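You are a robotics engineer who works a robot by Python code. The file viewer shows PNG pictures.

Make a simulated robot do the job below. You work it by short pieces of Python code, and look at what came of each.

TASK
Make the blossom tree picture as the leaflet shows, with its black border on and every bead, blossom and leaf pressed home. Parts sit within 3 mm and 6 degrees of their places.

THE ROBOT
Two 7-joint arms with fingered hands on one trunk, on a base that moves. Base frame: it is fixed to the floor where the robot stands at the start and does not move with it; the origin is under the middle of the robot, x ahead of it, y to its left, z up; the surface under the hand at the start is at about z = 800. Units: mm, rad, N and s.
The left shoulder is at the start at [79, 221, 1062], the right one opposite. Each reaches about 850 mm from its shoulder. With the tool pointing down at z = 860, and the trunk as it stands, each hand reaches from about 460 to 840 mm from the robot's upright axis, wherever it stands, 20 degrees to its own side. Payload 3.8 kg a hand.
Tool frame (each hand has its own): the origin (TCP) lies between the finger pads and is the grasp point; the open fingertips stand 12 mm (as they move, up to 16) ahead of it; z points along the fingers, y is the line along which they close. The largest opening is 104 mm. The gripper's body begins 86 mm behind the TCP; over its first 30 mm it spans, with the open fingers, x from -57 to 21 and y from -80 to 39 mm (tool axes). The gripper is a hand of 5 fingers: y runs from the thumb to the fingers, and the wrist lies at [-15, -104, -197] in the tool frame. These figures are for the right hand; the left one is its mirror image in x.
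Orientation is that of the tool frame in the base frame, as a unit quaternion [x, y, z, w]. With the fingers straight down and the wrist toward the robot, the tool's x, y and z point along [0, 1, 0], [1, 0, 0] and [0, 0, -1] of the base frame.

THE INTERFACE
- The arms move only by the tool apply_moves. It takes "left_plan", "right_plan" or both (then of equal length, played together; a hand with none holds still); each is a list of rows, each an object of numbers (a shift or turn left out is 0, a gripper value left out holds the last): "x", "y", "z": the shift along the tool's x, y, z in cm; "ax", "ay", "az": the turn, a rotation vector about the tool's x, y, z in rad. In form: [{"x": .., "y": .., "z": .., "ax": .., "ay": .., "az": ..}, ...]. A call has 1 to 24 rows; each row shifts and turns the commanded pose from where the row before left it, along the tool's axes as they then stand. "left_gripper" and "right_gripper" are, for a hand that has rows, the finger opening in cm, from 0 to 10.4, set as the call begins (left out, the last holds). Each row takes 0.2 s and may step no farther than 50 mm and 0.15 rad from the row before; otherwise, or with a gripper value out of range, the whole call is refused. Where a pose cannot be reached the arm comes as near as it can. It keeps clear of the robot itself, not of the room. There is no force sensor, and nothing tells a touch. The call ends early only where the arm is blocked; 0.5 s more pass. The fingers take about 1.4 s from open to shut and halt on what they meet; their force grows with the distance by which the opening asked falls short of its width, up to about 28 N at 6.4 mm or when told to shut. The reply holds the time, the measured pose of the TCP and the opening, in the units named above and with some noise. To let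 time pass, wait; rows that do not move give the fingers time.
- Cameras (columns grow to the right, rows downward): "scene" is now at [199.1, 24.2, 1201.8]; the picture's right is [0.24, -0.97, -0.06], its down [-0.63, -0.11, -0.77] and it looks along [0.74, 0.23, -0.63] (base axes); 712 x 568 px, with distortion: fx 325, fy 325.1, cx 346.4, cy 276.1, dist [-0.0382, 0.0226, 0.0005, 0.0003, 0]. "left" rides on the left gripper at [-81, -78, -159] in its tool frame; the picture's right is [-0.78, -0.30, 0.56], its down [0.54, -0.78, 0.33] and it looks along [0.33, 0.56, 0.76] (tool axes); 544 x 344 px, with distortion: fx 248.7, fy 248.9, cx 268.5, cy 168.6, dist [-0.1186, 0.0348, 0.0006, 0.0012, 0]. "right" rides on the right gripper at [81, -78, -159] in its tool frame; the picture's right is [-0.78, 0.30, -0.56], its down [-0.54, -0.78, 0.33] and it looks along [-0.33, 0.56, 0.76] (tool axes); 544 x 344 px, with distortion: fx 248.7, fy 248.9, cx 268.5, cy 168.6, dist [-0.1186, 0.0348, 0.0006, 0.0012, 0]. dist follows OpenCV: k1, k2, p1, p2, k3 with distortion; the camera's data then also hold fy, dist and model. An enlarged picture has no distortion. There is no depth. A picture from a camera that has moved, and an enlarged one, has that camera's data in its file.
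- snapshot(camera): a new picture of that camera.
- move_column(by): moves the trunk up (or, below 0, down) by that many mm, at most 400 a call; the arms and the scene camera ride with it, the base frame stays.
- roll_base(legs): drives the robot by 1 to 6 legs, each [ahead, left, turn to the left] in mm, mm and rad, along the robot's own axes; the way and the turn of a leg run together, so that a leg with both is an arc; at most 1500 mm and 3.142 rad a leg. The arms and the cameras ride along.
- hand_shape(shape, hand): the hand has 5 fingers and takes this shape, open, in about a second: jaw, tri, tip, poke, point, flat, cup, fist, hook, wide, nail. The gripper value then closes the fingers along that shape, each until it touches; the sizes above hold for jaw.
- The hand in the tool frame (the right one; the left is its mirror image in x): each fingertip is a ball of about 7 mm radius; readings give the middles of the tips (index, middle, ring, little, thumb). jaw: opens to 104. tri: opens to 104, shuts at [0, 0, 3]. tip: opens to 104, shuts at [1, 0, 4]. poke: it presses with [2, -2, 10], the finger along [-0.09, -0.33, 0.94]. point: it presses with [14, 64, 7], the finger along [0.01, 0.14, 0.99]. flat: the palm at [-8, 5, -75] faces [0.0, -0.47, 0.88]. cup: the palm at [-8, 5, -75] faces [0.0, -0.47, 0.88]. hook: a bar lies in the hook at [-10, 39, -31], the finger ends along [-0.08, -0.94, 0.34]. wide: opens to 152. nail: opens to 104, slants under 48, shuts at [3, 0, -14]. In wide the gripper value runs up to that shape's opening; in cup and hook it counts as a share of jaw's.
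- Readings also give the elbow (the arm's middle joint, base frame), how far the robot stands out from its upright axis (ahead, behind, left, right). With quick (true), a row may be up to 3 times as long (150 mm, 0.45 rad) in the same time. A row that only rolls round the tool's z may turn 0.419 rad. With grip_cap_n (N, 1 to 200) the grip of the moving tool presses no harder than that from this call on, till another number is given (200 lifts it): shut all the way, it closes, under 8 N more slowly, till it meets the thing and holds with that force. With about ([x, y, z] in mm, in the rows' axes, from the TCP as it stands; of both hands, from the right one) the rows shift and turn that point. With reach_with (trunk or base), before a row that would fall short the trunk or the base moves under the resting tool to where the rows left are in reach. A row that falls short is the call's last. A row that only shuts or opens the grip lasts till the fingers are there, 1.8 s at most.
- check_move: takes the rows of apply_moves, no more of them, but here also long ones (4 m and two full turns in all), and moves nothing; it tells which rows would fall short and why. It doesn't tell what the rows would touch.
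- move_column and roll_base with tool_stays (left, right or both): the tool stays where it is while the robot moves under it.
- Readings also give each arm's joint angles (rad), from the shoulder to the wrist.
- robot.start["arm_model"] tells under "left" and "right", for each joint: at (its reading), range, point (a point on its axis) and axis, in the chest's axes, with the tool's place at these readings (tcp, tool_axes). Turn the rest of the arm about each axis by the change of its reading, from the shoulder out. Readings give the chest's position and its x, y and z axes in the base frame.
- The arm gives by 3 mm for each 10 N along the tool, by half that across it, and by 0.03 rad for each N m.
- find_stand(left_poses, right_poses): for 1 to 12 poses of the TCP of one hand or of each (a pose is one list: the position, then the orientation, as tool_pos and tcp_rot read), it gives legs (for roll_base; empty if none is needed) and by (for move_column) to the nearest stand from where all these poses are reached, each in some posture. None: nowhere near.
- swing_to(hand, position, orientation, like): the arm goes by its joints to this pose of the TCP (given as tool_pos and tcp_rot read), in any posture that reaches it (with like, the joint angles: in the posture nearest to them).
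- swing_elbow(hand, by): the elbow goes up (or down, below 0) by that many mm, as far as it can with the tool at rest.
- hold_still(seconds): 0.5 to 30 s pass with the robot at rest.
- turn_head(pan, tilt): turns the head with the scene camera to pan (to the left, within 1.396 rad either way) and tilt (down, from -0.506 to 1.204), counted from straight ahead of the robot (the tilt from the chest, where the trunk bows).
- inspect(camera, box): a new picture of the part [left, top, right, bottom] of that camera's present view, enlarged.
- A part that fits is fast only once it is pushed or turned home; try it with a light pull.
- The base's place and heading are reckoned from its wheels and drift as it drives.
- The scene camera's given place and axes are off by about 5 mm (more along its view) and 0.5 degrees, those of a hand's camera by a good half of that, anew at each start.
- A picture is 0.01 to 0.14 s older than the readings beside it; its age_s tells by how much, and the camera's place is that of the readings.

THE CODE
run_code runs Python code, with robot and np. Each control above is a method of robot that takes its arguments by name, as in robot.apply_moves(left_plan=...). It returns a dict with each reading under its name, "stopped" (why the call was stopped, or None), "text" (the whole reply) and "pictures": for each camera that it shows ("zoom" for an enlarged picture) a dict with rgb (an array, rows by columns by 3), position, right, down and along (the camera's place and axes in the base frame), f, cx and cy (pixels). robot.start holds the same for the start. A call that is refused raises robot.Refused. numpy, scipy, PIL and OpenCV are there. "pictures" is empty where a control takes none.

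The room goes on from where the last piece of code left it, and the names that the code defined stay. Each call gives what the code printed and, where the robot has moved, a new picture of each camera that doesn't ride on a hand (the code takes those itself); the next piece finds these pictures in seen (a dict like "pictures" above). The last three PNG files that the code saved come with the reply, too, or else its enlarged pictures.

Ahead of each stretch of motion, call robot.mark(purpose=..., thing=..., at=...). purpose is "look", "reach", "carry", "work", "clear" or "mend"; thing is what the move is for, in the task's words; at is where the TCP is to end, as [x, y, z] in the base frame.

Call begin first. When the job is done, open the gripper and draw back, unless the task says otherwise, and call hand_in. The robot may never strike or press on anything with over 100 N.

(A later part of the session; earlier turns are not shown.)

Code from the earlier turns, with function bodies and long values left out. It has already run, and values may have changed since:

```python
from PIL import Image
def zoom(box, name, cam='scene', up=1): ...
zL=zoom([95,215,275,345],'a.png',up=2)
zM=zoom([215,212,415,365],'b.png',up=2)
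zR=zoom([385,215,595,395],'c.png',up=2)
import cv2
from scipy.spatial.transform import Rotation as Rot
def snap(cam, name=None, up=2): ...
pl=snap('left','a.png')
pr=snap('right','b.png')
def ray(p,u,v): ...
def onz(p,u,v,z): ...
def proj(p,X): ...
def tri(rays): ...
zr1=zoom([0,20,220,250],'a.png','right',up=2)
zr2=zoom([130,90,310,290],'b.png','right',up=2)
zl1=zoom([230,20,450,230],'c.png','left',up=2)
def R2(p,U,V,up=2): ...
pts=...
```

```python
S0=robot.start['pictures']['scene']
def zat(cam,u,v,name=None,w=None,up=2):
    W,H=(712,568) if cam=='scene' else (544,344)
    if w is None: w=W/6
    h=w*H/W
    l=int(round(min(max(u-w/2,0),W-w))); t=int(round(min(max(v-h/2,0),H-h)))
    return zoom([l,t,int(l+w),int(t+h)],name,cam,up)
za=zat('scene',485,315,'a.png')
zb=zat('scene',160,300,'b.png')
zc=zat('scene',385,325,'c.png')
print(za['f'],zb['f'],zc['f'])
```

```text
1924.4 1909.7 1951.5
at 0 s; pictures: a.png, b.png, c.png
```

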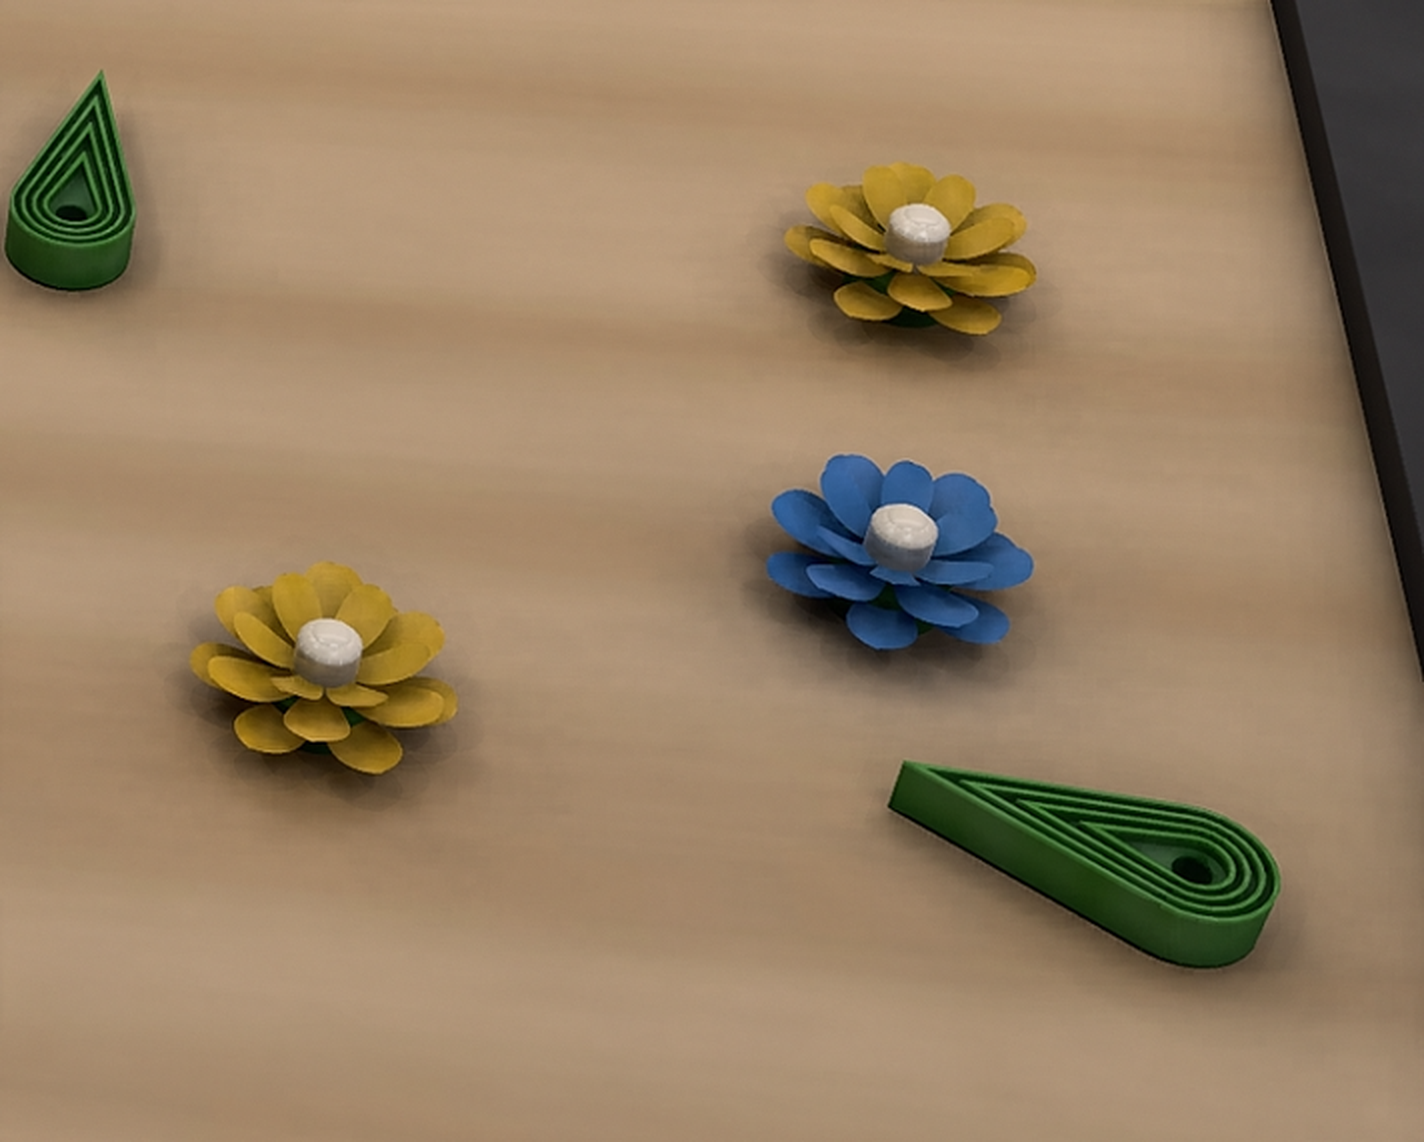

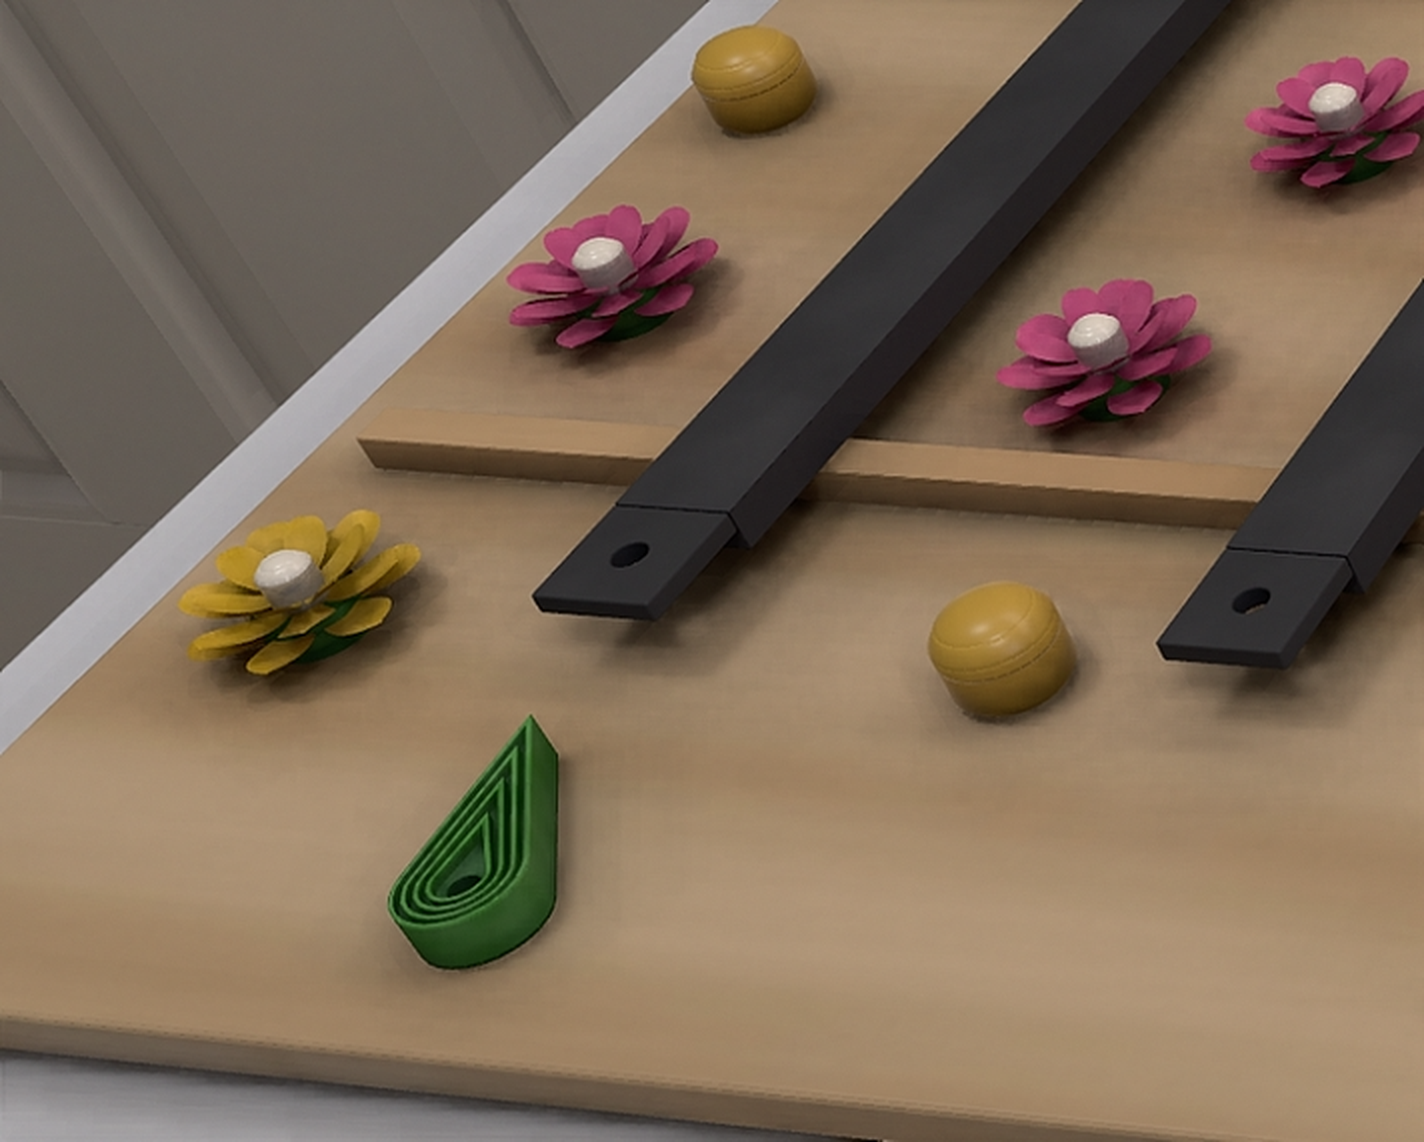

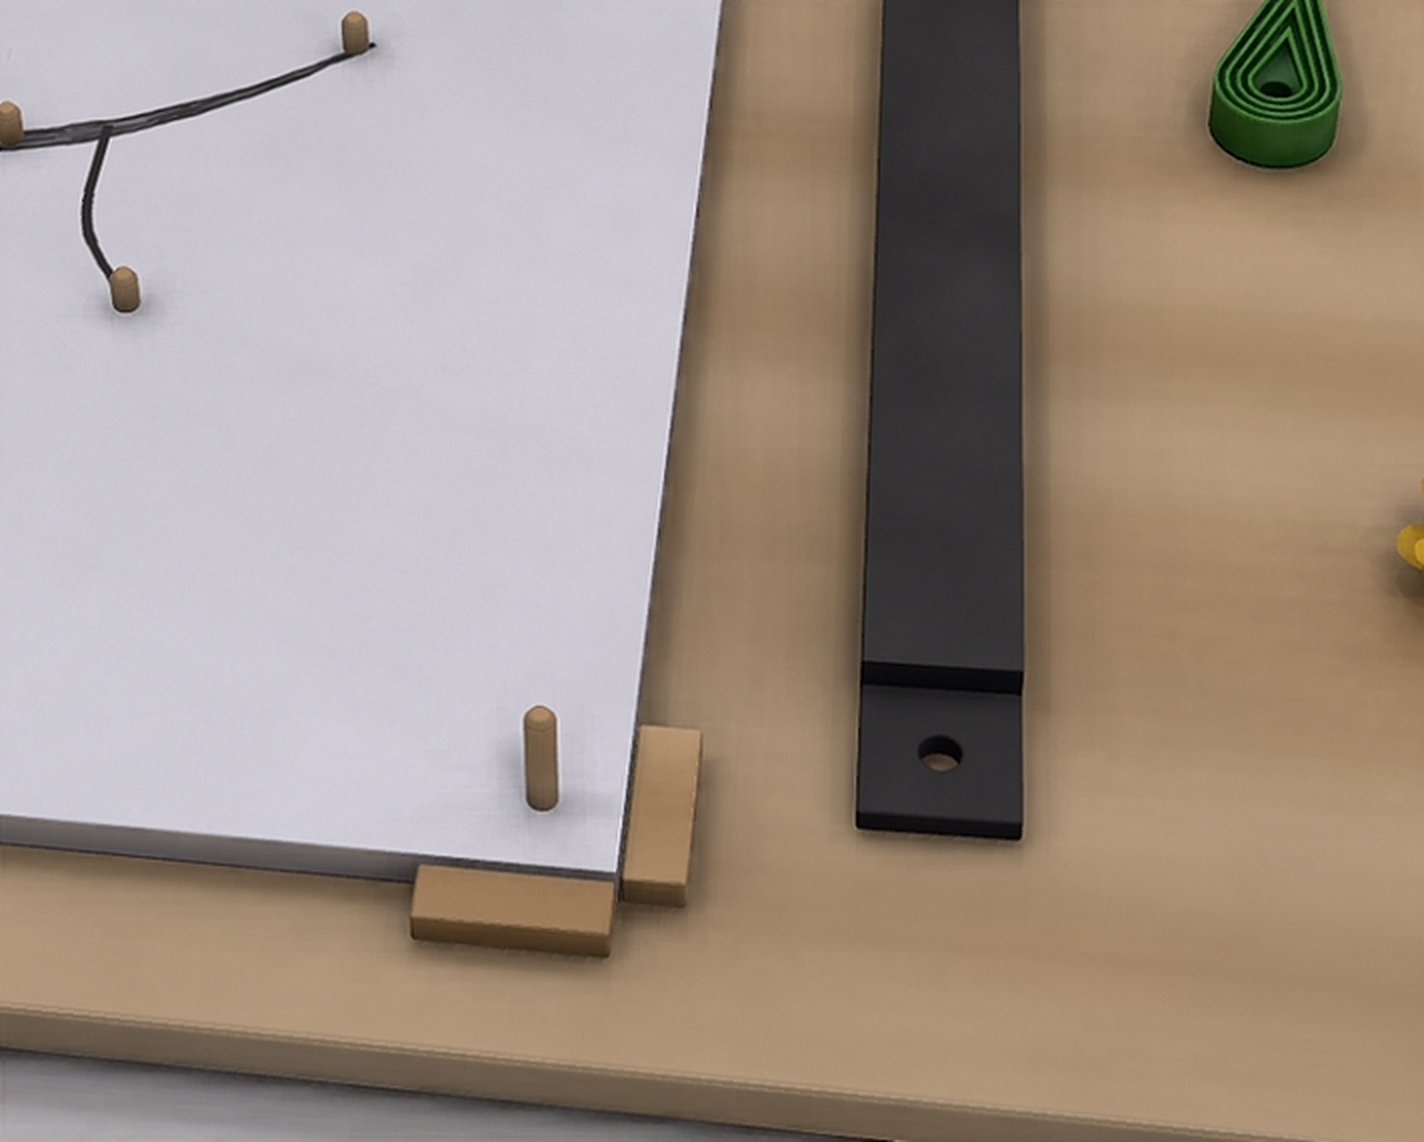

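```python
r=robot.snapshot(camera='right'); print(r.keys()); print(r['text'])
for i in range(4):
    r=robot.inspect(camera='right',box=[100,100,190,157]); p=r['pictures']['zoom']; print(p['position'],np.round(p['along'],4).tolist(),p['f'],p['cx'],p['cy'])
def Rdown(yaw):
    # yaw: heading of tool y in base
    c,s=np.cos(yaw),np.sin(yaw)
    return np.array([[-s,c,0],[c,s,0],[0,0,-1.]]).T
def pose(p,yaw): return [float(a) for a in p]+[float(a) for a in Rot.from_matrix(Rdown(yaw)).as_quat()]
print(Rdown(0), pose([0,0,0],0))
RP=[pose([655,52,830],1.66),pose([655,-180,830],1.66),pose([640,95,835],1.66),pose([620,310,835],1.66),pose([795,105,845],0.6),pose([490,85,845],0.6),pose([800,-20,830],0.3),pose([755,290,840],0.6),pose([540,-110,830],1.4)]
LP=[pose([630,390,835],-1.48),pose([620,495,835],-1.48),pose([785,215,835],0.09),pose([482,190,835],0.09),pose([640,580,830],0),pose([785,325,845],-0.3),pose([475,300,845],-0.3),pose([790,380,840],0),pose([500,545,830],0)]
print(robot.find_stand(left_poses=LP,right_poses=RP))
```

```text
dict_keys(['stopped', 'text', 'taken', 'pictures'])
taken
[ 417.1   71.1 1293.2] [0.5562, -0.334, -0.7609] 1349.8 975.5 403.1
[ 417.1   71.1 1293.2] [0.5562, -0.334, -0.7609] 1349.8 975.5 403.1
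[ 417.1   71.1 1293.2] [0.5562, -0.334, -0.7609] 1349.8 975.5 403.1
[ 417.1   71.1 1293.2] [0.5562, -0.334, -0.7609] 1349.8 975.5 403.1
[[-0.  1.  0.]
 [ 1.  0.  0.]
 [ 0.  0. -1.]] [0.0, 0.0, 0.0, 0.7071067811865475, 0.7071067811865475, 0.0, 0.0]
{'stopped': None, 'text': 'legs: [[150.0, 225.0, 0.0]]\nby: 100.0', 'legs': [[150.0, 225.0, 0.0]], 'by': 100.0, 'pictures': {}}
at 0 s; pictures: scene, 019_zoom.png, 020_zoom.png, 021_zoom.png
```

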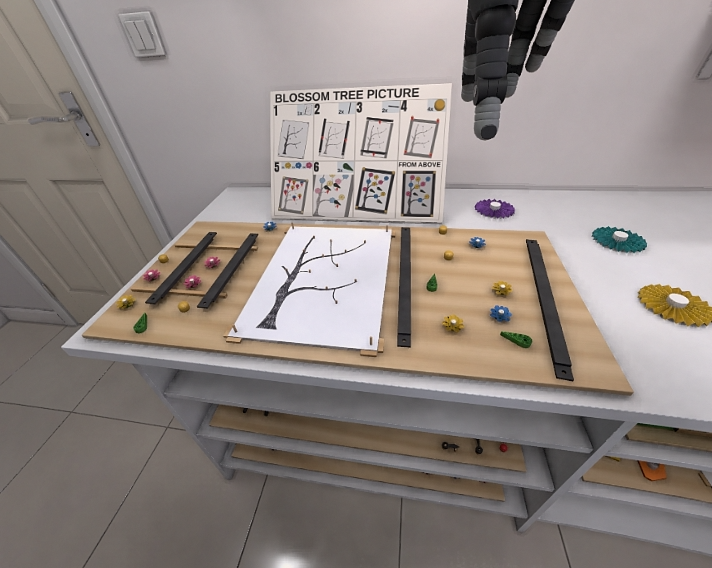

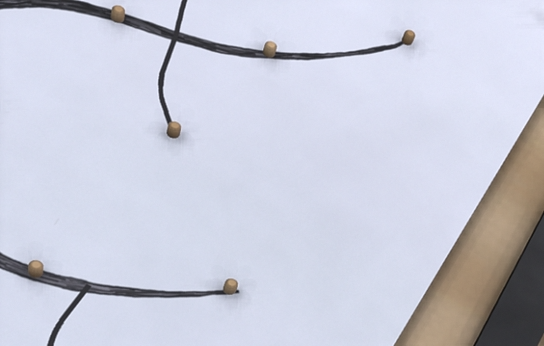

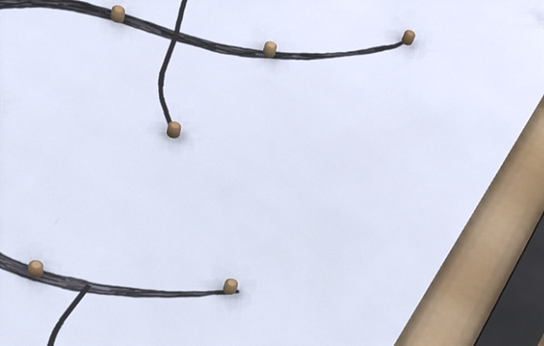

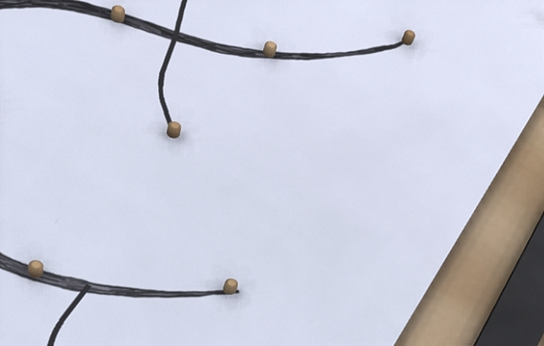

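```python
from scipy.optimize import least_squares
AM=robot.start['arm_model']
def fk(hand,q,full=False):
    m=AM[hand]; R=np.eye(3); t=np.zeros(3); P=[];A=[]
    for i in range(7):
        a=np.array(m['axis'][i]); a=a/np.linalg.norm(a); p=np.array(m['point'][i])
        P.append(R@p+t); A.append(R@a)
        Ri=Rot.from_rotvec(a*(q[i]-m['at'][i])).as_matrix()
        t=t+R@(p-Ri@p); R=R@Ri
    X=R@np.array(m['tcp'])+t; Rt=R@np.array(m['tool_axes']).T
    return (X,Rt,np.array(P),np.array(A)) if full else (X,Rt)
CH0=np.array(robot.start['chest position']); CA0=np.array(robot.start['chest axes']).T
for h in ('left','right'):
    X,Rt,P,A=fk(h,robot.start[h+'_joint angles'],True); print(CH0+CA0@X, robot.start[h+'_tool_pos']); print(CH0+P@CA0.T)
# table edge
for u,v in [(62,347),(300,383),(640,426)]: print('table edge',onz(S0,u,v,810))
for u,v in [(230,478),(520,531)]: print('foot',onz(S0,u,v,0))
for U,V in [(1000,580),(1030,525),(1088,488),(1040,640)]: print('base L',[onz(pl,U/2,V/2,z) for z in (100,250,400)])
for U,V in [(0,632),(70,632),(160,668),(215,686)]: print('base R',[onz(pr,U/2,V/2,z) for z in (100,250,400)])
print('leaflet',[onz(S0,u,v,812) for u,v in [(272,219),(443,223)]])
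X,e=tri([ray(S0,451,83),R2(pr,636,25)]);print(X,e)
```

```text
[ 344.7   487.39 1066.48] [344.0, 486.9, 1067.2]
[[  79.66  152.9  1061.93]
 [  79.66  222.   1061.92]
 [  76.18  303.   1028.78]
 [  82.95  502.2   974.81]
 [ 137.08  522.09 1067.4 ]
 [ 240.68  502.46 1263.96]
 [ 273.7   502.4  1219.93]]
[ 495.84   -7.93 1133.9 ] [495.8, -9.4, 1134.5]
[[  79.66 -151.2  1061.96]
 [  79.66 -220.2  1061.97]
 [ 159.77 -249.19 1082.44]
 [ 351.08 -292.77 1146.91]
 [ 382.68 -211.22 1211.91]
 [ 391.66  -23.03 1331.28]
 [ 424.72  -23.02 1287.29]]
table edge [399.35 580.26 810.  ]
table edge [420.8  171.08 810.  ]
table edge [ 449.5  -240.97  810.  ]
foot [480.04 582.62   0.  ]
foot [ 549.88 -336.84    0.  ]
base L [array([143.65, 274.8 , 100.  ]), array([159.99, 292.25, 250.  ]), array([176.33, 309.7 , 400.  ])]
base L [array([199.09, 186.67, 100.  ]), array([208.06, 215.83, 250.  ]), array([217.04, 245.  , 400.  ])]
base L [array([218.04,  86.81, 100.  ]), array([224.49, 129.25, 250.  ]), array([230.95, 171.69, 400.  ])]
base L [array([ 57.59, 282.87, 100.  ]), array([ 85.37, 299.25, 250.  ]), array([113.15, 315.63, 400.  ])]
base R [array([191.27, 249.85, 100.  ]), array([219.66, 227.38, 250.  ]), array([248.05, 204.91, 400.  ])]
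base R [array([214.27, 166.65, 100.  ]), array([239.77, 154.64, 250.  ]), array([265.27, 142.62, 400.  ])]
base R [array([204.64,   9.05, 100.  ]), array([231.35,  16.85, 250.  ]), array([258.06,  24.65, 400.  ])]
base R [array([204.49, -92.5 , 100.  ]), array([231.22, -71.93, 250.  ]), array([257.95, -51.37, 400.  ])]
leaflet [array([839.24, 402.11, 812.  ]), array([878.61,  -8.22, 812.  ])]
[ 974.39    5.71 1081.41] [np.float64(4.464434816422625), np.float64(4.46443481642251)]
at 0 s; pictures: none, as the robot has not moved
```

```python
def ik(hand,X,Rt,CH,CA,q0=None,tries=6,seed=0):
    rng=np.random.default_rng(seed)
    lo,hi=np.array(AM[hand]['range']).T; mid=(lo+hi)/2; half=(hi-lo)/2
    Xc=CA.T@(np.array(X)-CH); Rc=CA.T@Rt
    best=None
    for t in range(tries):
        q=np.clip(np.array(q0 if q0 is not None else AM[hand]['at'])+(rng.normal(size=7)*0.8 if t else 0),lo+.01,hi-.01)
        for it in range(80):
            x,R,P,A=fk(hand,q,True)
            e=np.r_[(Xc-x)/300,Rot.from_matrix(Rc@R.T).as_rotvec()]
            J=np.vstack([np.cross(A,x-P).T/300,A.T])
            Jp=J.T@np.linalg.inv(J@J.T+1e-3*np.eye(6))
            g=-((q-mid)/half)**5*0.3
            dq=Jp@e+(np.eye(7)-np.linalg.pinv(J)@J)@g*(it<65)
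            dq*=min(1,0.4/np.abs(dq).max())
            q=np.clip(q+dq,lo,hi)
        x,R=fk(hand,q); err=np.linalg.norm(Xc-x)+300*np.linalg.norm(Rot.from_matrix(Rc@R.T).as_rotvec())
        mg=np.min(np.minimum(q-lo,hi-q)) if err<1 else -err/100
        if best is None or mg>best[0]: best=(mg,q)
    return best
def chest_at(dx,dy,dth,dz=0):
    Rz=Rot.from_rotvec([0,0,dth]).as_matrix()
    return Rz@CH0+[dx,dy,dz],Rz@CA0
tests=[('right',[655,52,835],1.66),('right',[655,-180,835],1.66),('right',[640,95,840],1.66),('right',[630,310,840],1.66),('right',[795,105,850],0.3),('right',[490,85,850],0.6),('right',[490,85,850],0),('right',[800,-20,835],0.3),('right',[755,290,845],0.6),('right',[540,-110,835],1.4),
('left',[630,390,840],-1.48),('left',[620,495,840],-1.48),('left',[785,215,840],0.09),('left',[482,190,840],0.09),('left',[640,580,835],0),('left',[785,325,850],-0.3),('left',[475,300,850],-0.3),('left',[500,545,835],0)]
import time
t0=time.time()
for st in [(40,200,.07,0),(80,200,.07,0),(80,200,.07,80)]:
    CH,CA=chest_at(*st)
    print(st,np.array([ik(h,X,Rdown(y),CH,CA,tries=2)[0] for h,X,y in tests]),time.time()-t0)
```

```text
(40, 200, 0.07, 0) [-4.73 -6.88 -4.23 -3.51  0.26  0.1   0.05 -0.12  0.12 -4.04  0.58  0.49 -4.07  0.4   0.84  0.64  0.14  0.26] 2.0626273155212402
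(80, 200, 0.07, 0) [-4.21 -6.91 -3.78 -2.89  0.43 -0.28 -0.57  0.13  0.34 -3.87  0.62  0.53  0.47  0.29  0.69  0.79  0.    0.13] 4.134720325469971
(80, 200, 0.07, 80) [-4.66 -7.08 -4.21 -3.26  0.49  0.02 -0.11  0.14  0.37 -4.37  0.69  0.6   0.43  0.28  0.75  0.74  0.06  0.2 ] 6.1930248737335205
at 0 s; pictures: none, as the robot has not moved
```

```python
def ikall(hand,X,Rt,CH,CA,n=14):
    lo,hi=np.array(AM[hand]['range']).T; rng=np.random.default_rng(1); out=[]
    for i in range(n):
        mg,q=ik(hand,X,Rt,CH,CA,q0=lo+(hi-lo)*rng.uniform(.1,.9,7),tries=1)
        if mg>=0 and not any(np.abs(q-o[1]).max()<0.4 for o in out): out.append((mg,q))
    return sorted(out,key=lambda a:-a[0])
CH,CA=chest_at(60,200,.07,60)
for h,X,y in [tests[i] for i in (0,1,3,5,10,13)]:
    print(h,X,y)
    for mg,q in ikall(h,X,Rdown(y),CH,CA): print('   ',round(mg,2),q,'elbow',CH+CA@fk(h,q,True)[2][3])
```

```text
right [655, 52, 835] 1.66
    0.71 [ 1.45  0.8  -1.26  1.28 -1.22  1.29  1.9 ] elbow [ 380.39 -187.63 1050.03]
    0.63 [ 1.32  0.76 -1.05  1.28  1.78 -1.38 -1.21] elbow [ 376.75 -180.51 1025.91]
    0.07 [-1.    2.5   0.71  1.28 -0.31  0.95  1.52] elbow [ 404.79 -156.66 1179.98]
    0.01 [ 2.08 -0.39  2.3   1.28  1.59  1.53  0.74] elbow [ 421.73   95.55 1176.01]
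right [655, -180, 835] 1.66
    0.43 [ 1.57  0.95 -1.42  0.78 -1.01  1.58  1.34] elbow [ 359.41 -220.11 1078.67]
    0.35 [ 1.4   0.91 -1.04  0.78  1.89 -1.66 -1.76] elbow [ 357.8  -215.44 1055.4 ]
    0.21 [1.85 0.17 2.03 0.78 1.6  1.79 0.65] elbow [ 442.97  -70.07 1117.92]
    0.09 [-1.06  2.38  0.42  0.78 -0.06  1.4   1.04] elbow [ 387.23 -190.68 1153.21]
    0.0 [ 1.6   0.13  1.48  0.78 -0.92 -2.01 -2.41] elbow [ 438.53  -60.12 1062.22]
right [630, 310, 840] 1.66
    0.66 [ 1.53  0.26 -1.37  1.15 -1.41  1.1   2.31] elbow [ 437.15  -40.05 1045.82]
    0.62 [ 1.42  0.22 -1.18  1.15  1.56 -1.21 -0.83] elbow [ 429.33  -32.5  1019.58]
right [490, 85, 850] 0.6
    0.07 [ 1.27  1.3  -1.3   2.44 -2.27  1.   -2.41] elbow [ 267.56 -280.91 1074.39]
    0.07 [ 1.13  1.29 -1.15  2.44  0.86 -1.03  0.71] elbow [ 264.16 -280.07 1063.1 ]
    0.07 [ 0.39  0.93 -0.37  2.44  0.76 -1.34  0.39] elbow [ 224.96 -236.81  944.08]
    0.07 [-0.55  2.11  0.46  2.44  0.81 -0.63  1.19] elbow [ 305.33 -247.52 1216.96]
    0.06 [ 0.2   0.16 -0.07  2.44 -2.75  1.74  2.94] elbow [173.09 -56.36 832.07]
left [630, 390, 840] -1.48
    0.77 [ 1.44  0.75 -1.25  1.34 -1.28  1.24  2.04] elbow [ 330.95  620.67 1046.03]
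    0.68 [ 1.33  0.71 -1.06  1.34  1.74 -1.32 -1.08] elbow [ 328.14  613.07 1022.94]
    0.04 [-1.    2.53  0.77  1.34 -0.37  0.87  1.65] elbow [ 357.07  594.52 1182.77]
left [482, 190, 840] 0.09
    0.38 [ 1.71  0.35 -1.76  2.13  0.75 -1.61  1.85] elbow [ 399.91  520.35 1086.69]
    0.2 [ 0.37 -0.12 -0.8   2.13 -0.47 -1.81  0.6 ] elbow [182.74 373.72 839.43]
    0.11 [ 1.    0.29 -1.21  2.13  0.21 -1.9   1.3 ] elbow [323.13 498.05 918.49]
at 0 s; pictures: none, as the robot has not moved
```

```python
DIM={'scene':(712,568),'left':(544,344),'right':(544,344)}
def mosaic(cam,box,mag=6.0):
    W,H=DIM[cam]; w=W/mag; h=H/mag
    l,t,r_,b=box; l=max(0,l);t=max(0,t);r_=min(W,r_);b=min(H,b)
    nx=max(1,int(np.ceil((r_-l-w)/(w*0.86)))+1); ny=max(1,int(np.ceil((b-t-h)/(h*0.86)))+1)
    us=np.linspace(l,r_-w,nx) if nx>1 else [min(max((l+r_-w)/2,0),W-w)]
    vs=np.linspace(t,b-h,ny) if ny>1 else [min(max((t+b-h)/2,0),H-h)]
    T=[robot.inspect(camera=cam,box=[int(u),int(v),int(u+w),int(v+h)])['pictures']['zoom'] for v in vs for u in us]
    F=(325 if cam=='scene' else 248.7)*mag
    ex=np.array([[(0-z['cx'])/z['f'],(z['rgb'].shape[1]-1-z['cx'])/z['f'],(0-z['cy'])/z['f'],(z['rgb'].shape[0]-1-z['cy'])/z['f']] for z in T])
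    x0,x1,y0,y1=ex[:,0].min(),ex[:,1].max(),ex[:,2].min(),ex[:,3].max()
    MW,MH=int((x1-x0)*F)+1,int((y1-y0)*F)+1; cx,cy=-x0*F,-y0*F
    acc=np.zeros((MH,MW,3),np.float32); ws=np.zeros((MH,MW),np.float32)
    for z,e in zip(T,ex):
        s=F/z['f']; hh,ww=z['rgb'].shape[:2]
        a0,b0=int(e[0]*F+cx),int(e[2]*F+cy); a0=max(a0,0);b0=max(b0,0); a1,b1=min(MW,int(e[1]*F+cx)+2),min(MH,int(e[3]*F+cy)+2)
        M=np.array([[s,0,cx-s*z['cx']-a0],[0,s,cy-s*z['cy']-b0]])
        wt=np.minimum.outer(np.minimum(np.arange(hh),np.arange(hh)[::-1]),np.minimum(np.arange(ww),np.arange(ww)[::-1])).astype(np.float32).clip(0,25)
        wi=cv2.warpAffine(wt,M,(a1-a0,b1-b0))
        acc[b0:b1,a0:a1]+=cv2.warpAffine(z['rgb'].astype(np.float32),M,(a1-a0,b1-b0),flags=cv2.INTER_CUBIC,borderMode=cv2.BORDER_REPLICATE)*wi[...,None]; ws[b0:b1,a0:a1]+=wi
    im=(acc/np.maximum(ws,1e-6)[...,None]).clip(0,255).astype(np.uint8)
    z=T[0]; Rc=np.array([z['right'],z['down'],z['along']]).T; U,_,Vt=np.linalg.svd(Rc); Rc=U@Vt
    sp=np.ptp([z['position'] for z in T],axis=0).max()
    if sp>0: print('pose spread in mosaic',sp)
    return dict(cam=cam,rgb=im,f=F,cx=cx,cy=cy,p0=np.array(z['position'],float),R0=Rc,stand=STAND,dp=np.zeros(6))
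STAND=0
V={}
t0=time.time()
V['s0']=mosaic('scene',[70,75,645,400]); print(time.time()-t0,V['s0']['rgb'].shape)
V['r0']=mosaic('right',[0,0,330,290]); print(time.time()-t0,V['r0']['rgb'].shape)
V['l0']=mosaic('left',[230,0,544,235]); print(time.time()-t0,V['l0']['rgb'].shape)
for k,n in (('s0','a.png'),('r0','b.png'),('l0','c.png')):
    im=Image.fromarray(V[k]['rgb']); im.thumbnail((1500,1500)); im.save(n)
```

```text
33.002373456954956 (1988, 3507, 3)
55.75975823402405 (1946, 2208, 3)
69.52070116996765 (1580, 2093, 3)
at 0 s; pictures: a.png, b.png, c.png
```

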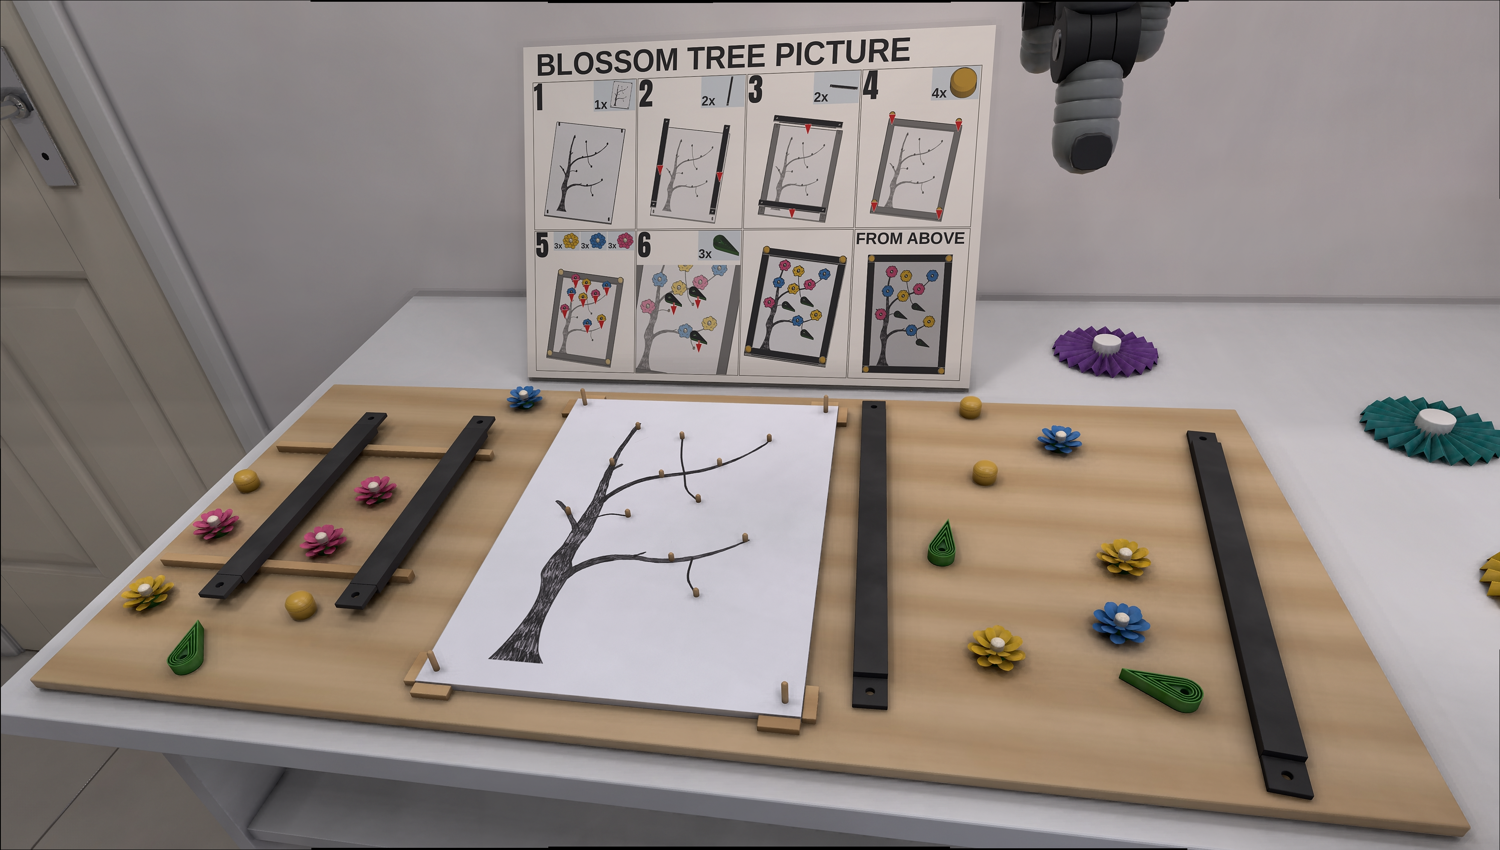

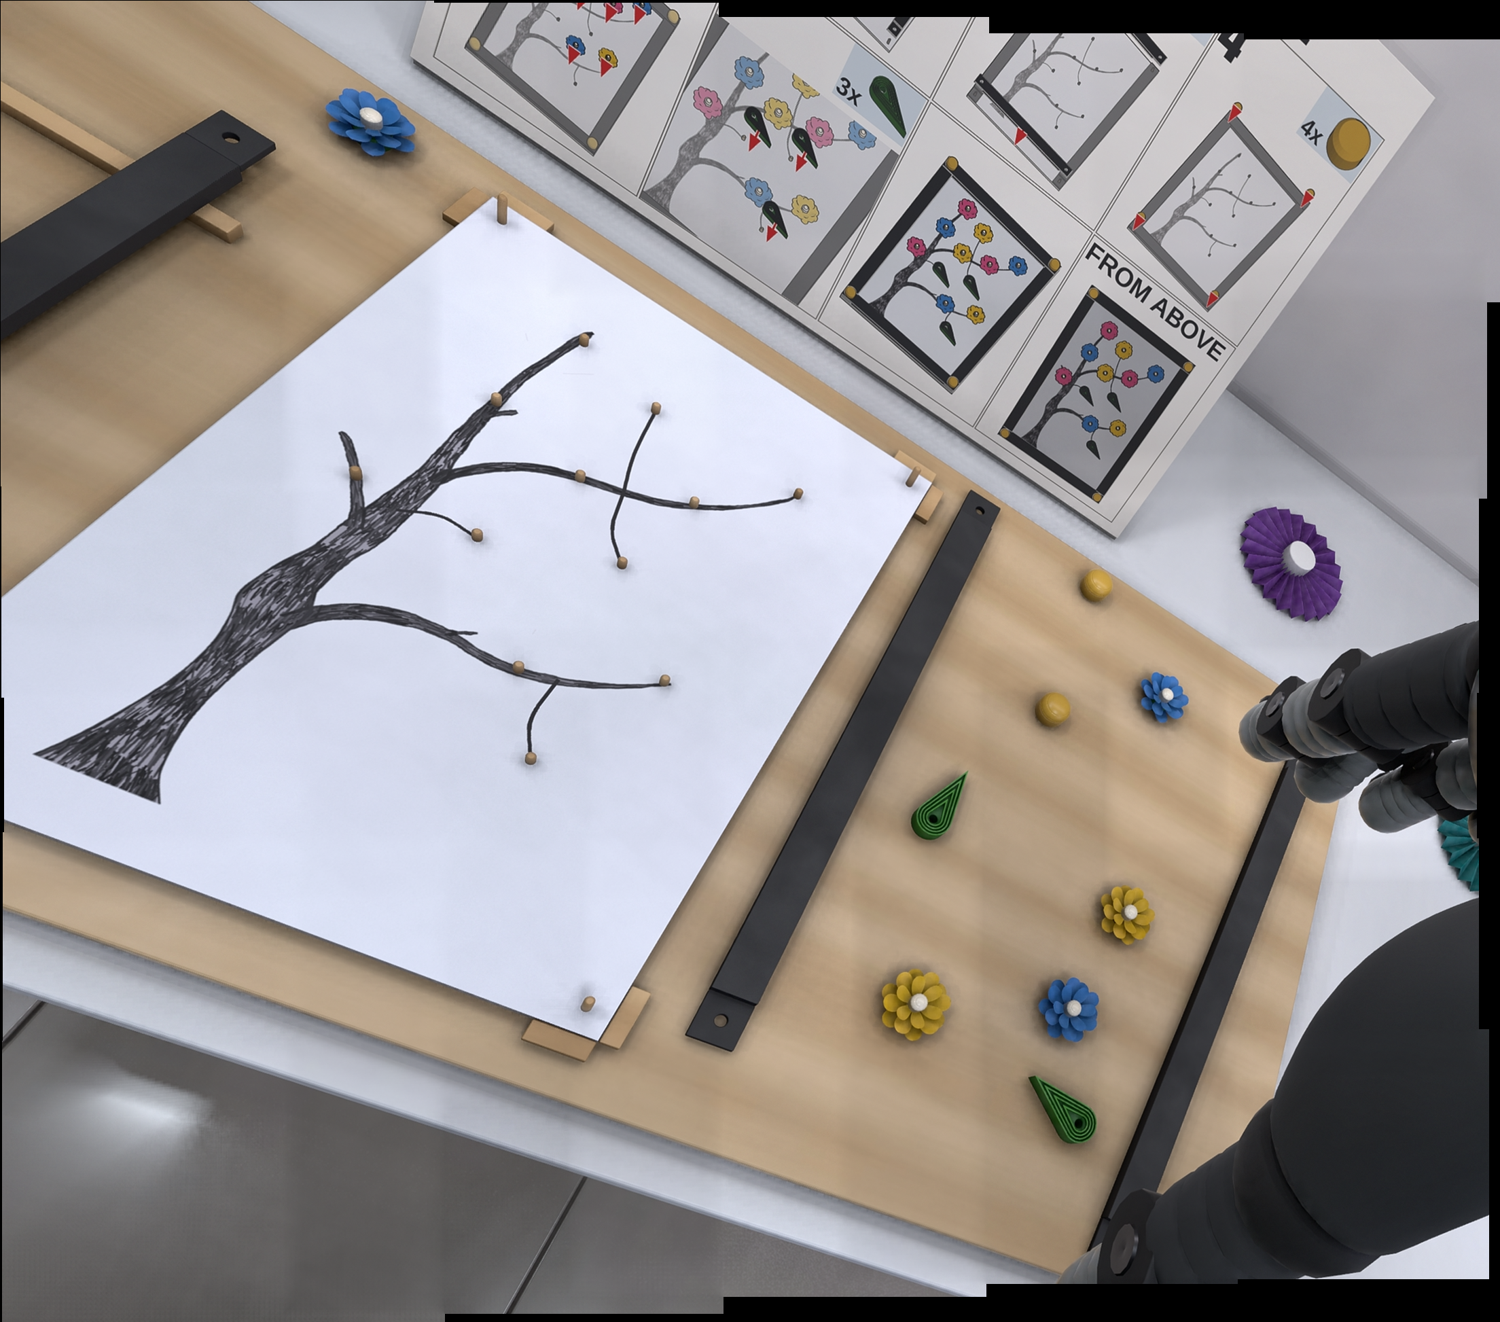

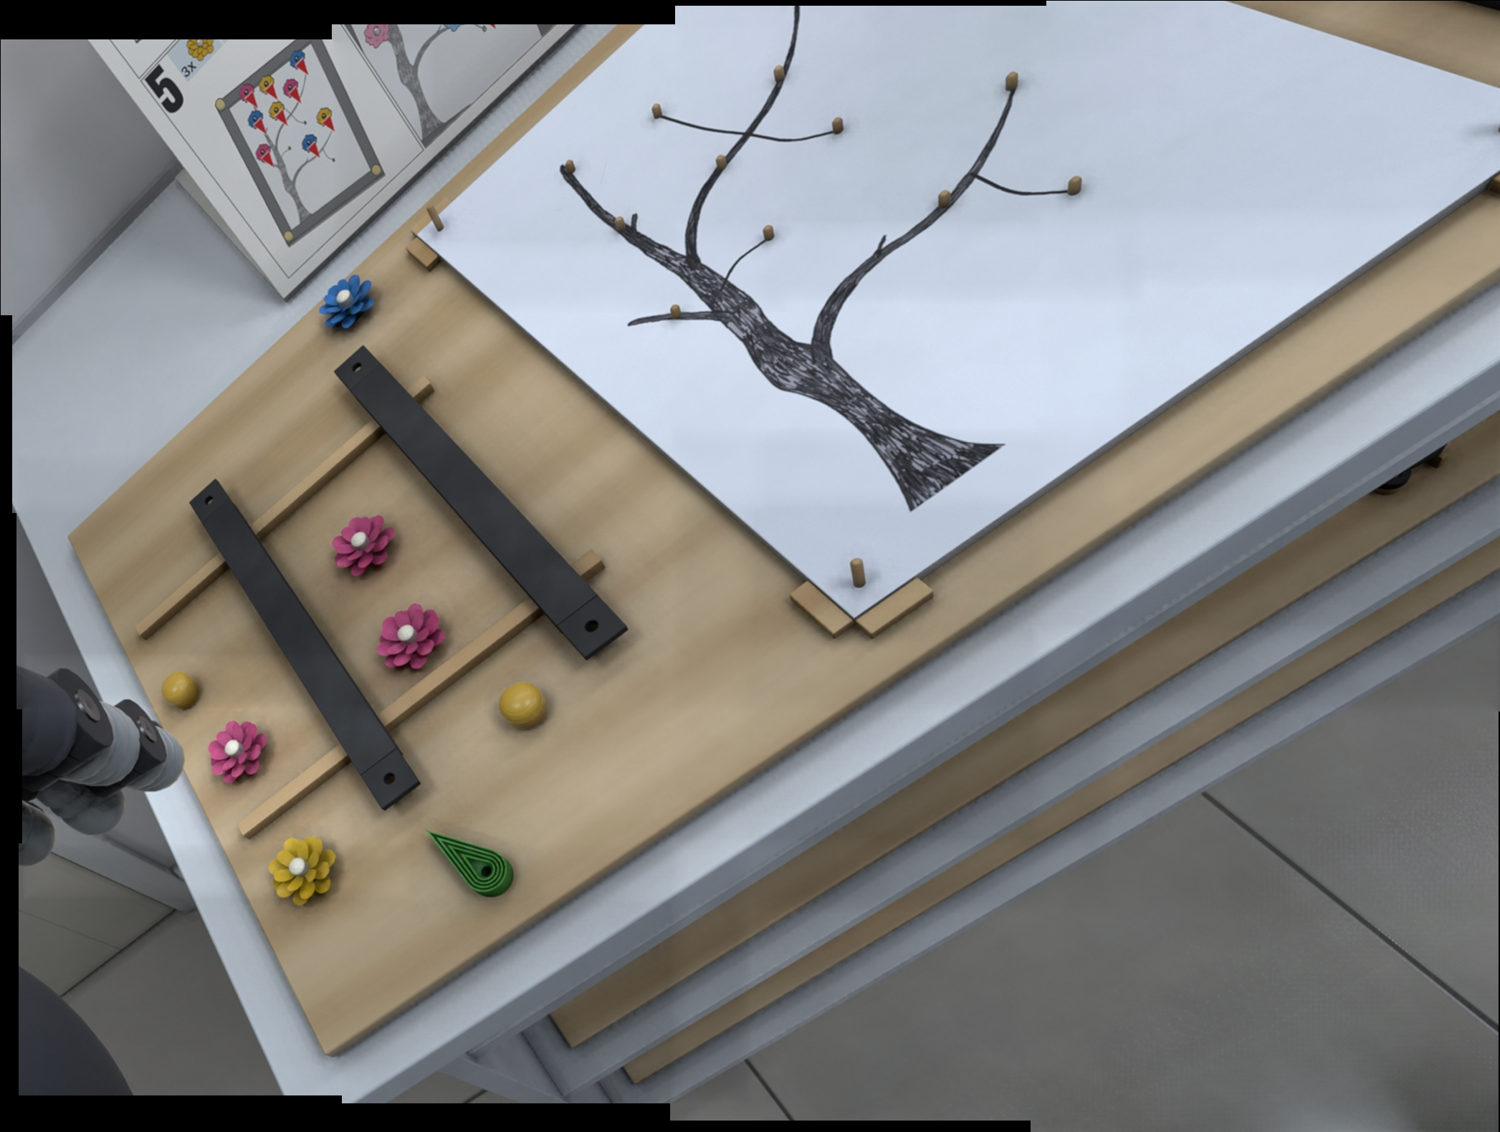

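```python
MOUNT={c:np.zeros(6) for c in DIM}   # rotvec (camera axes), shift (camera axes)
STD={0:np.zeros(3)}                   # per stand: dx,dy,dth (odometry frame -> world)
def campose(v,mount=None,dp=None,std=None):
    m=(MOUNT[v['cam']] if mount is None else mount)+(v['dp'] if dp is None else dp)
    R=v['R0']@Rot.from_rotvec(m[:3]).as_matrix(); p=v['p0']+v['R0']@m[3:]
    s=STD[v['stand']] if std is None else std
    Rz=Rot.from_rotvec([0,0,s[2]]).as_matrix(); c=np.array([600,200,0.])
    return Rz@(p-c)+c+[s[0],s[1],0],Rz@R
def P(v,X,pose=None):
    p,R=pose or campose(v); D=(np.asarray(X,float)-p)@R
    return np.stack([v['f']*D[...,0]/D[...,2]+v['cx'],v['f']*D[...,1]/D[...,2]+v['cy']],-1)
def RAY(v,u,w):
    p,R=campose(v); d=R@[(u-v['cx'])/v['f'],(w-v['cy'])/v['f'],1]; return p,d/np.linalg.norm(d)
def ONZ(v,u,w,z):
    o,d=RAY(v,u,w); return o+d*(z-o[2])/d[2]
sc={k:V[k]['rgb'].shape[1]/1500 for k in V}
man={
'trunkL':dict(s0=(488.5,658),r0=(33,754),l0=(911,511)),
'trunkR':dict(s0=(543,663),r0=(160,804),l0=(1005,444)),
'cBR':dict(s0=(802,716),r0=(597,1041)),
'cBL':dict(s0=(417,682),l0=(854,617)),
'cTL':dict(s0=(578,399),r0=(495,197),l0=(415,235)),
'cTR':dict(s0=(838,406),r0=(933,483)),
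'cross':dict(s0=(684,473),r0=(624,492),l0=(749,134)),
'twig':dict(s0=(556,501),r0=(342,432),l0=(629,324)),
'twig2':dict(s0=(645,552),r0=(476,633),l0=(884,236)),
'hole1':dict(s0=(870,691),r0=(721,1020)),
'hole2':dict(s0=(874,406),r0=(980,511)),
'sh2':dict(s0=(481,422),r0=(231,138),l0=(357,367)),
'sh1':dict(s0=(356,594),l0=(591,626)),
'sh3':dict(s0=(220,584),l0=(389,778)),
'sh4':dict(s0=(371,418),l0=(209,500)),
'bTL':dict(s0=(334,385),l0=(69,537)),
'bBL':dict(s0=(32,681),l0=(327,1052)),
'lt1':dict(s0=(948,520),r0=(967,771)),
'lt2':dict(s0=(1121,668),r0=(1034,1075)),
'lt3':dict(s0=(198,620),l0=(428,830)),
'lfTR':dict(s0=(996,25),r0=(1435,99)),
'lfb1':dict(s0=(948,259),r0=(1188,367)),
'lfb2':dict(s0=(867,368),r0=(1004,433)),
'lfb3':dict(s0=(617,361),r0=(593,143),l0=(377,170)),
'lfb4':dict(s0=(550,353),r0=(475,45),l0=(289,236)),
}
OBS=[(vk,k,(np.array(uv)+.5)*sc[vk]-.5,1.5) for k,d in man.items() for vk,uv in d.items()]
PLANE={'trunkL','trunkR','cBR','cBL','cTL','cTR','cross','twig','twig2'}
LM={k:tri([RAY(V[vk],*uv) for vk,kk,uv,s in OBS if kk==k])[0] for k in man}
ZS=820.
from scipy.sparse import lil_matrix
def bundle(verbose=True,sp=0.25,sr=0.0008,extra=None):
    global ZS
    vks=sorted({o[0] for o in OBS}); lks=sorted({o[1] for o in OBS}); sts=[s for s in STD if s!=STAND]
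    cams=list(DIM); iv={k:18+6*i for i,k in enumerate(vks)}; n=18+6*len(vks)
    il={k:n+3*i for i,k in enumerate(lks)}; n+=3*len(lks); ist={s:n+3*i for i,s in enumerate(sts)}; n+=3*len(sts); iz=n; n+=1
    x=np.zeros(n)
    for i,c in enumerate(cams): x[6*i:6*i+6]=MOUNT[c]
    for k in vks: x[iv[k]:iv[k]+6]=V[k]['dp']
    for k in lks: x[il[k]:il[k]+3]=LM[k]
    for s in sts: x[ist[s]:ist[s]+3]=STD[s]
    x[iz]=ZS
    by={k:[o for o in OBS if o[0]==k] for k in vks}
    idx={k:np.array([il[o[1]] for o in by[k]]) for k in vks}; uv={k:np.array([o[2] for o in by[k]]) for k in vks}; sg={k:np.array([o[3] for o in by[k]])[:,None] for k in vks}
    def vres(k,x,dX=0):
        v=V[k]; ci=cams.index(v['cam']); st=x[ist[v['stand']]:ist[v['stand']]+3] if v['stand'] in ist else np.zeros(3)
        return ((P(v,x[idx[k][:,None]+np.arange(3)]+dX,campose(v,x[6*ci:6*ci+6],x[iv[k]:iv[k]+6],st))-uv[k])/sg[k])
    for it in range(7):
        H=np.zeros((n,n)); g=np.zeros(n); rms={}
        for k in vks:
            v=V[k]; ci=cams.index(v['cam']); r0=vres(k,x); m=len(r0)
            cols=list(range(iv[k],iv[k]+6))+(list(range(ist[v['stand']],ist[v['stand']]+3)) if v['stand'] in ist else [])
            Jc=[]
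            for c in cols:
                xx=x.copy(); xx[c]+=1e-5; Jc.append(((vres(k,xx)-r0)/1e-5).ravel())
            Jc=np.array(Jc).T; Jc=np.hstack([Jc[:,:6],Jc]); cols=list(range(6*ci,6*ci+6))+cols
            Jl=np.zeros((2*m,3*m))
            for a in range(3):
                d=(vres(k,x,np.eye(3)[a]*1e-3)-r0)/1e-3
                for b in range(2): Jl[2*np.arange(m)+b,3*np.arange(m)+a]=d[:,b]
            J=np.hstack([Jc,Jl]); cc=np.r_[cols,(idx[k][:,None]+np.arange(3)).ravel()]
            e=np.linalg.norm(r0,axis=1); w=np.repeat(1/(1+(e/3)**2) if it>1 else np.ones(m),2)
            np.add.at(H,(cc[:,None],cc[None,:]),J.T@(J*w[:,None])); np.add.at(g,cc,J.T@(w*r0.ravel())); rms[k]=(round(float(np.median(e*sg[k][:,0])),2),m)
        def prior(i,mu,s): H[i,i]+=1/s**2; g[i]+=(x[i]-mu)/s**2
        for i,c in enumerate(cams):
            f=1 if c=='scene' else .55
            for a in range(3): prior(6*i+a,0,.007*f); prior(6*i+3+a,0,(4 if a<2 else 7)*f)
        for k in vks:
            for a in range(3): prior(iv[k]+a,0,sr*V[k].get('loose',1)); prior(iv[k]+3+a,0,sp*V[k].get('loose',1))
        for s in sts: prior(ist[s],0,10);prior(ist[s]+1,0,10);prior(ist[s]+2,0,.02)
        for k in lks:
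            for a in range(3): prior(il[k]+a,x[il[k]+a],100)
            if k in PLANE:
                i=il[k]+2; w=1/.05**2; d=x[i]-x[iz]; H[i,i]+=w;H[iz,iz]+=w;H[i,iz]-=w;H[iz,i]-=w; g[i]+=w*d; g[iz]-=w*d
        if ZPRIOR: prior(iz,*ZPRIOR)
        for c,(mu,s) in MPRIOR.items():
            i=6*cams.index(c); H[i:i+6,i:i+6]+=s; g[i:i+6]+=s@(x[i:i+6]-mu)
        x-=np.linalg.solve(H,g)
    C=np.sqrt(np.diag(np.linalg.inv(H)))
    for i,c in enumerate(cams): MOUNT[c]=x[6*i:6*i+6].copy()
    for k in vks: V[k]['dp']=x[iv[k]:iv[k]+6].copy()
    for k in lks: LM[k]=x[il[k]:il[k]+3].copy()
    for s in sts: STD[s]=x[ist[s]:ist[s]+3].copy()
    ZS=x[iz]
    if verbose:
        for i,c in enumerate(cams): print(c,MOUNT[c]*[1e3,1e3,1e3,1,1,1],'+-',C[6*i:6*i+6]*[1e3,1e3,1e3,1,1,1])
        print('ZS %.2f +- %.2f'%(ZS,C[iz]),'cross',LM['cross'],C[il['cross']:il['cross']+3],{s:STD[s]*[1,1,1e3] for s in sts})
        for k in vks[-verbose:] if verbose is not True else vks: print('  ',k,rms[k],V[k]['dp']*[1e3,1e3,1e3,1,1,1])
ZPRIOR=None; MPRIOR={}
bundle()
for k in LM: print(k,LM[k])
```

```text
scene [ 4.36 -1.68  9.32  0.81  6.41 -3.72] +- [2.18 2.96 2.51 2.33 2.24 2.44]
left [ 2.61 -1.39  3.49  0.83 -0.98 -0.67] +- [2.59 2.91 2.63 1.91 1.96 2.51]
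right [ 3.91 -2.01 -2.57 -0.37 -2.17 -2.96] +- [2.45 3.27 2.55 1.96 1.72 2.53]
ZS 819.93 +- 4.53 cross [698.5  204.62 819.93] [4.28 2.01 4.53] {}
   l0 (0.65, 16) [ 0.11 -0.06  0.15  0.01 -0.01 -0.  ]
   r0 (0.69, 18) [ 0.17 -0.09 -0.11 -0.   -0.03 -0.01]
   s0 (0.82, 25) [ 0.06 -0.02  0.12  0.    0.03 -0.  ]
trunkL [490.23 271.87 819.94]
trunkR [492.89 236.35 819.93]
cBR [482.82  74.86 819.93]
cBL [465.65 308.76 819.93]
cTL [797.69 333.74 819.93]
cTR [814.09  99.25 819.93]
cross [698.5  204.62 819.93]
twig [649.18 292.86 819.93]
twig2 [602.99 206.08 819.93]
hole1 [510.03  39.61 817.21]
hole2 [818.19  69.46 819.71]
sh2 [733.85 398.13 828.98]
sh1 [519.82 382.62 828.82]
sh3 [511.61 485.25 829.41]
sh4 [725.53 500.91 829.7 ]
bTL [799.82 595.91 814.04]
bBL [423.41 567.58 812.83]
lt1 [669.57   2.47 821.21]
lt2 [548.69 -97.43 821.9 ]
lt3 [482.76 482.12 823.79]
lfTR [1021.85    1.3  1068.85]
lfb1 [931.27  20.23 905.16]
lfb2 [875.71  82.67 823.96]
lfb3 [862.09 327.61 822.95]
lfb4 [860.85 386.74 829.4 ]
at 0 s; pictures: none, as the robot has not moved
```

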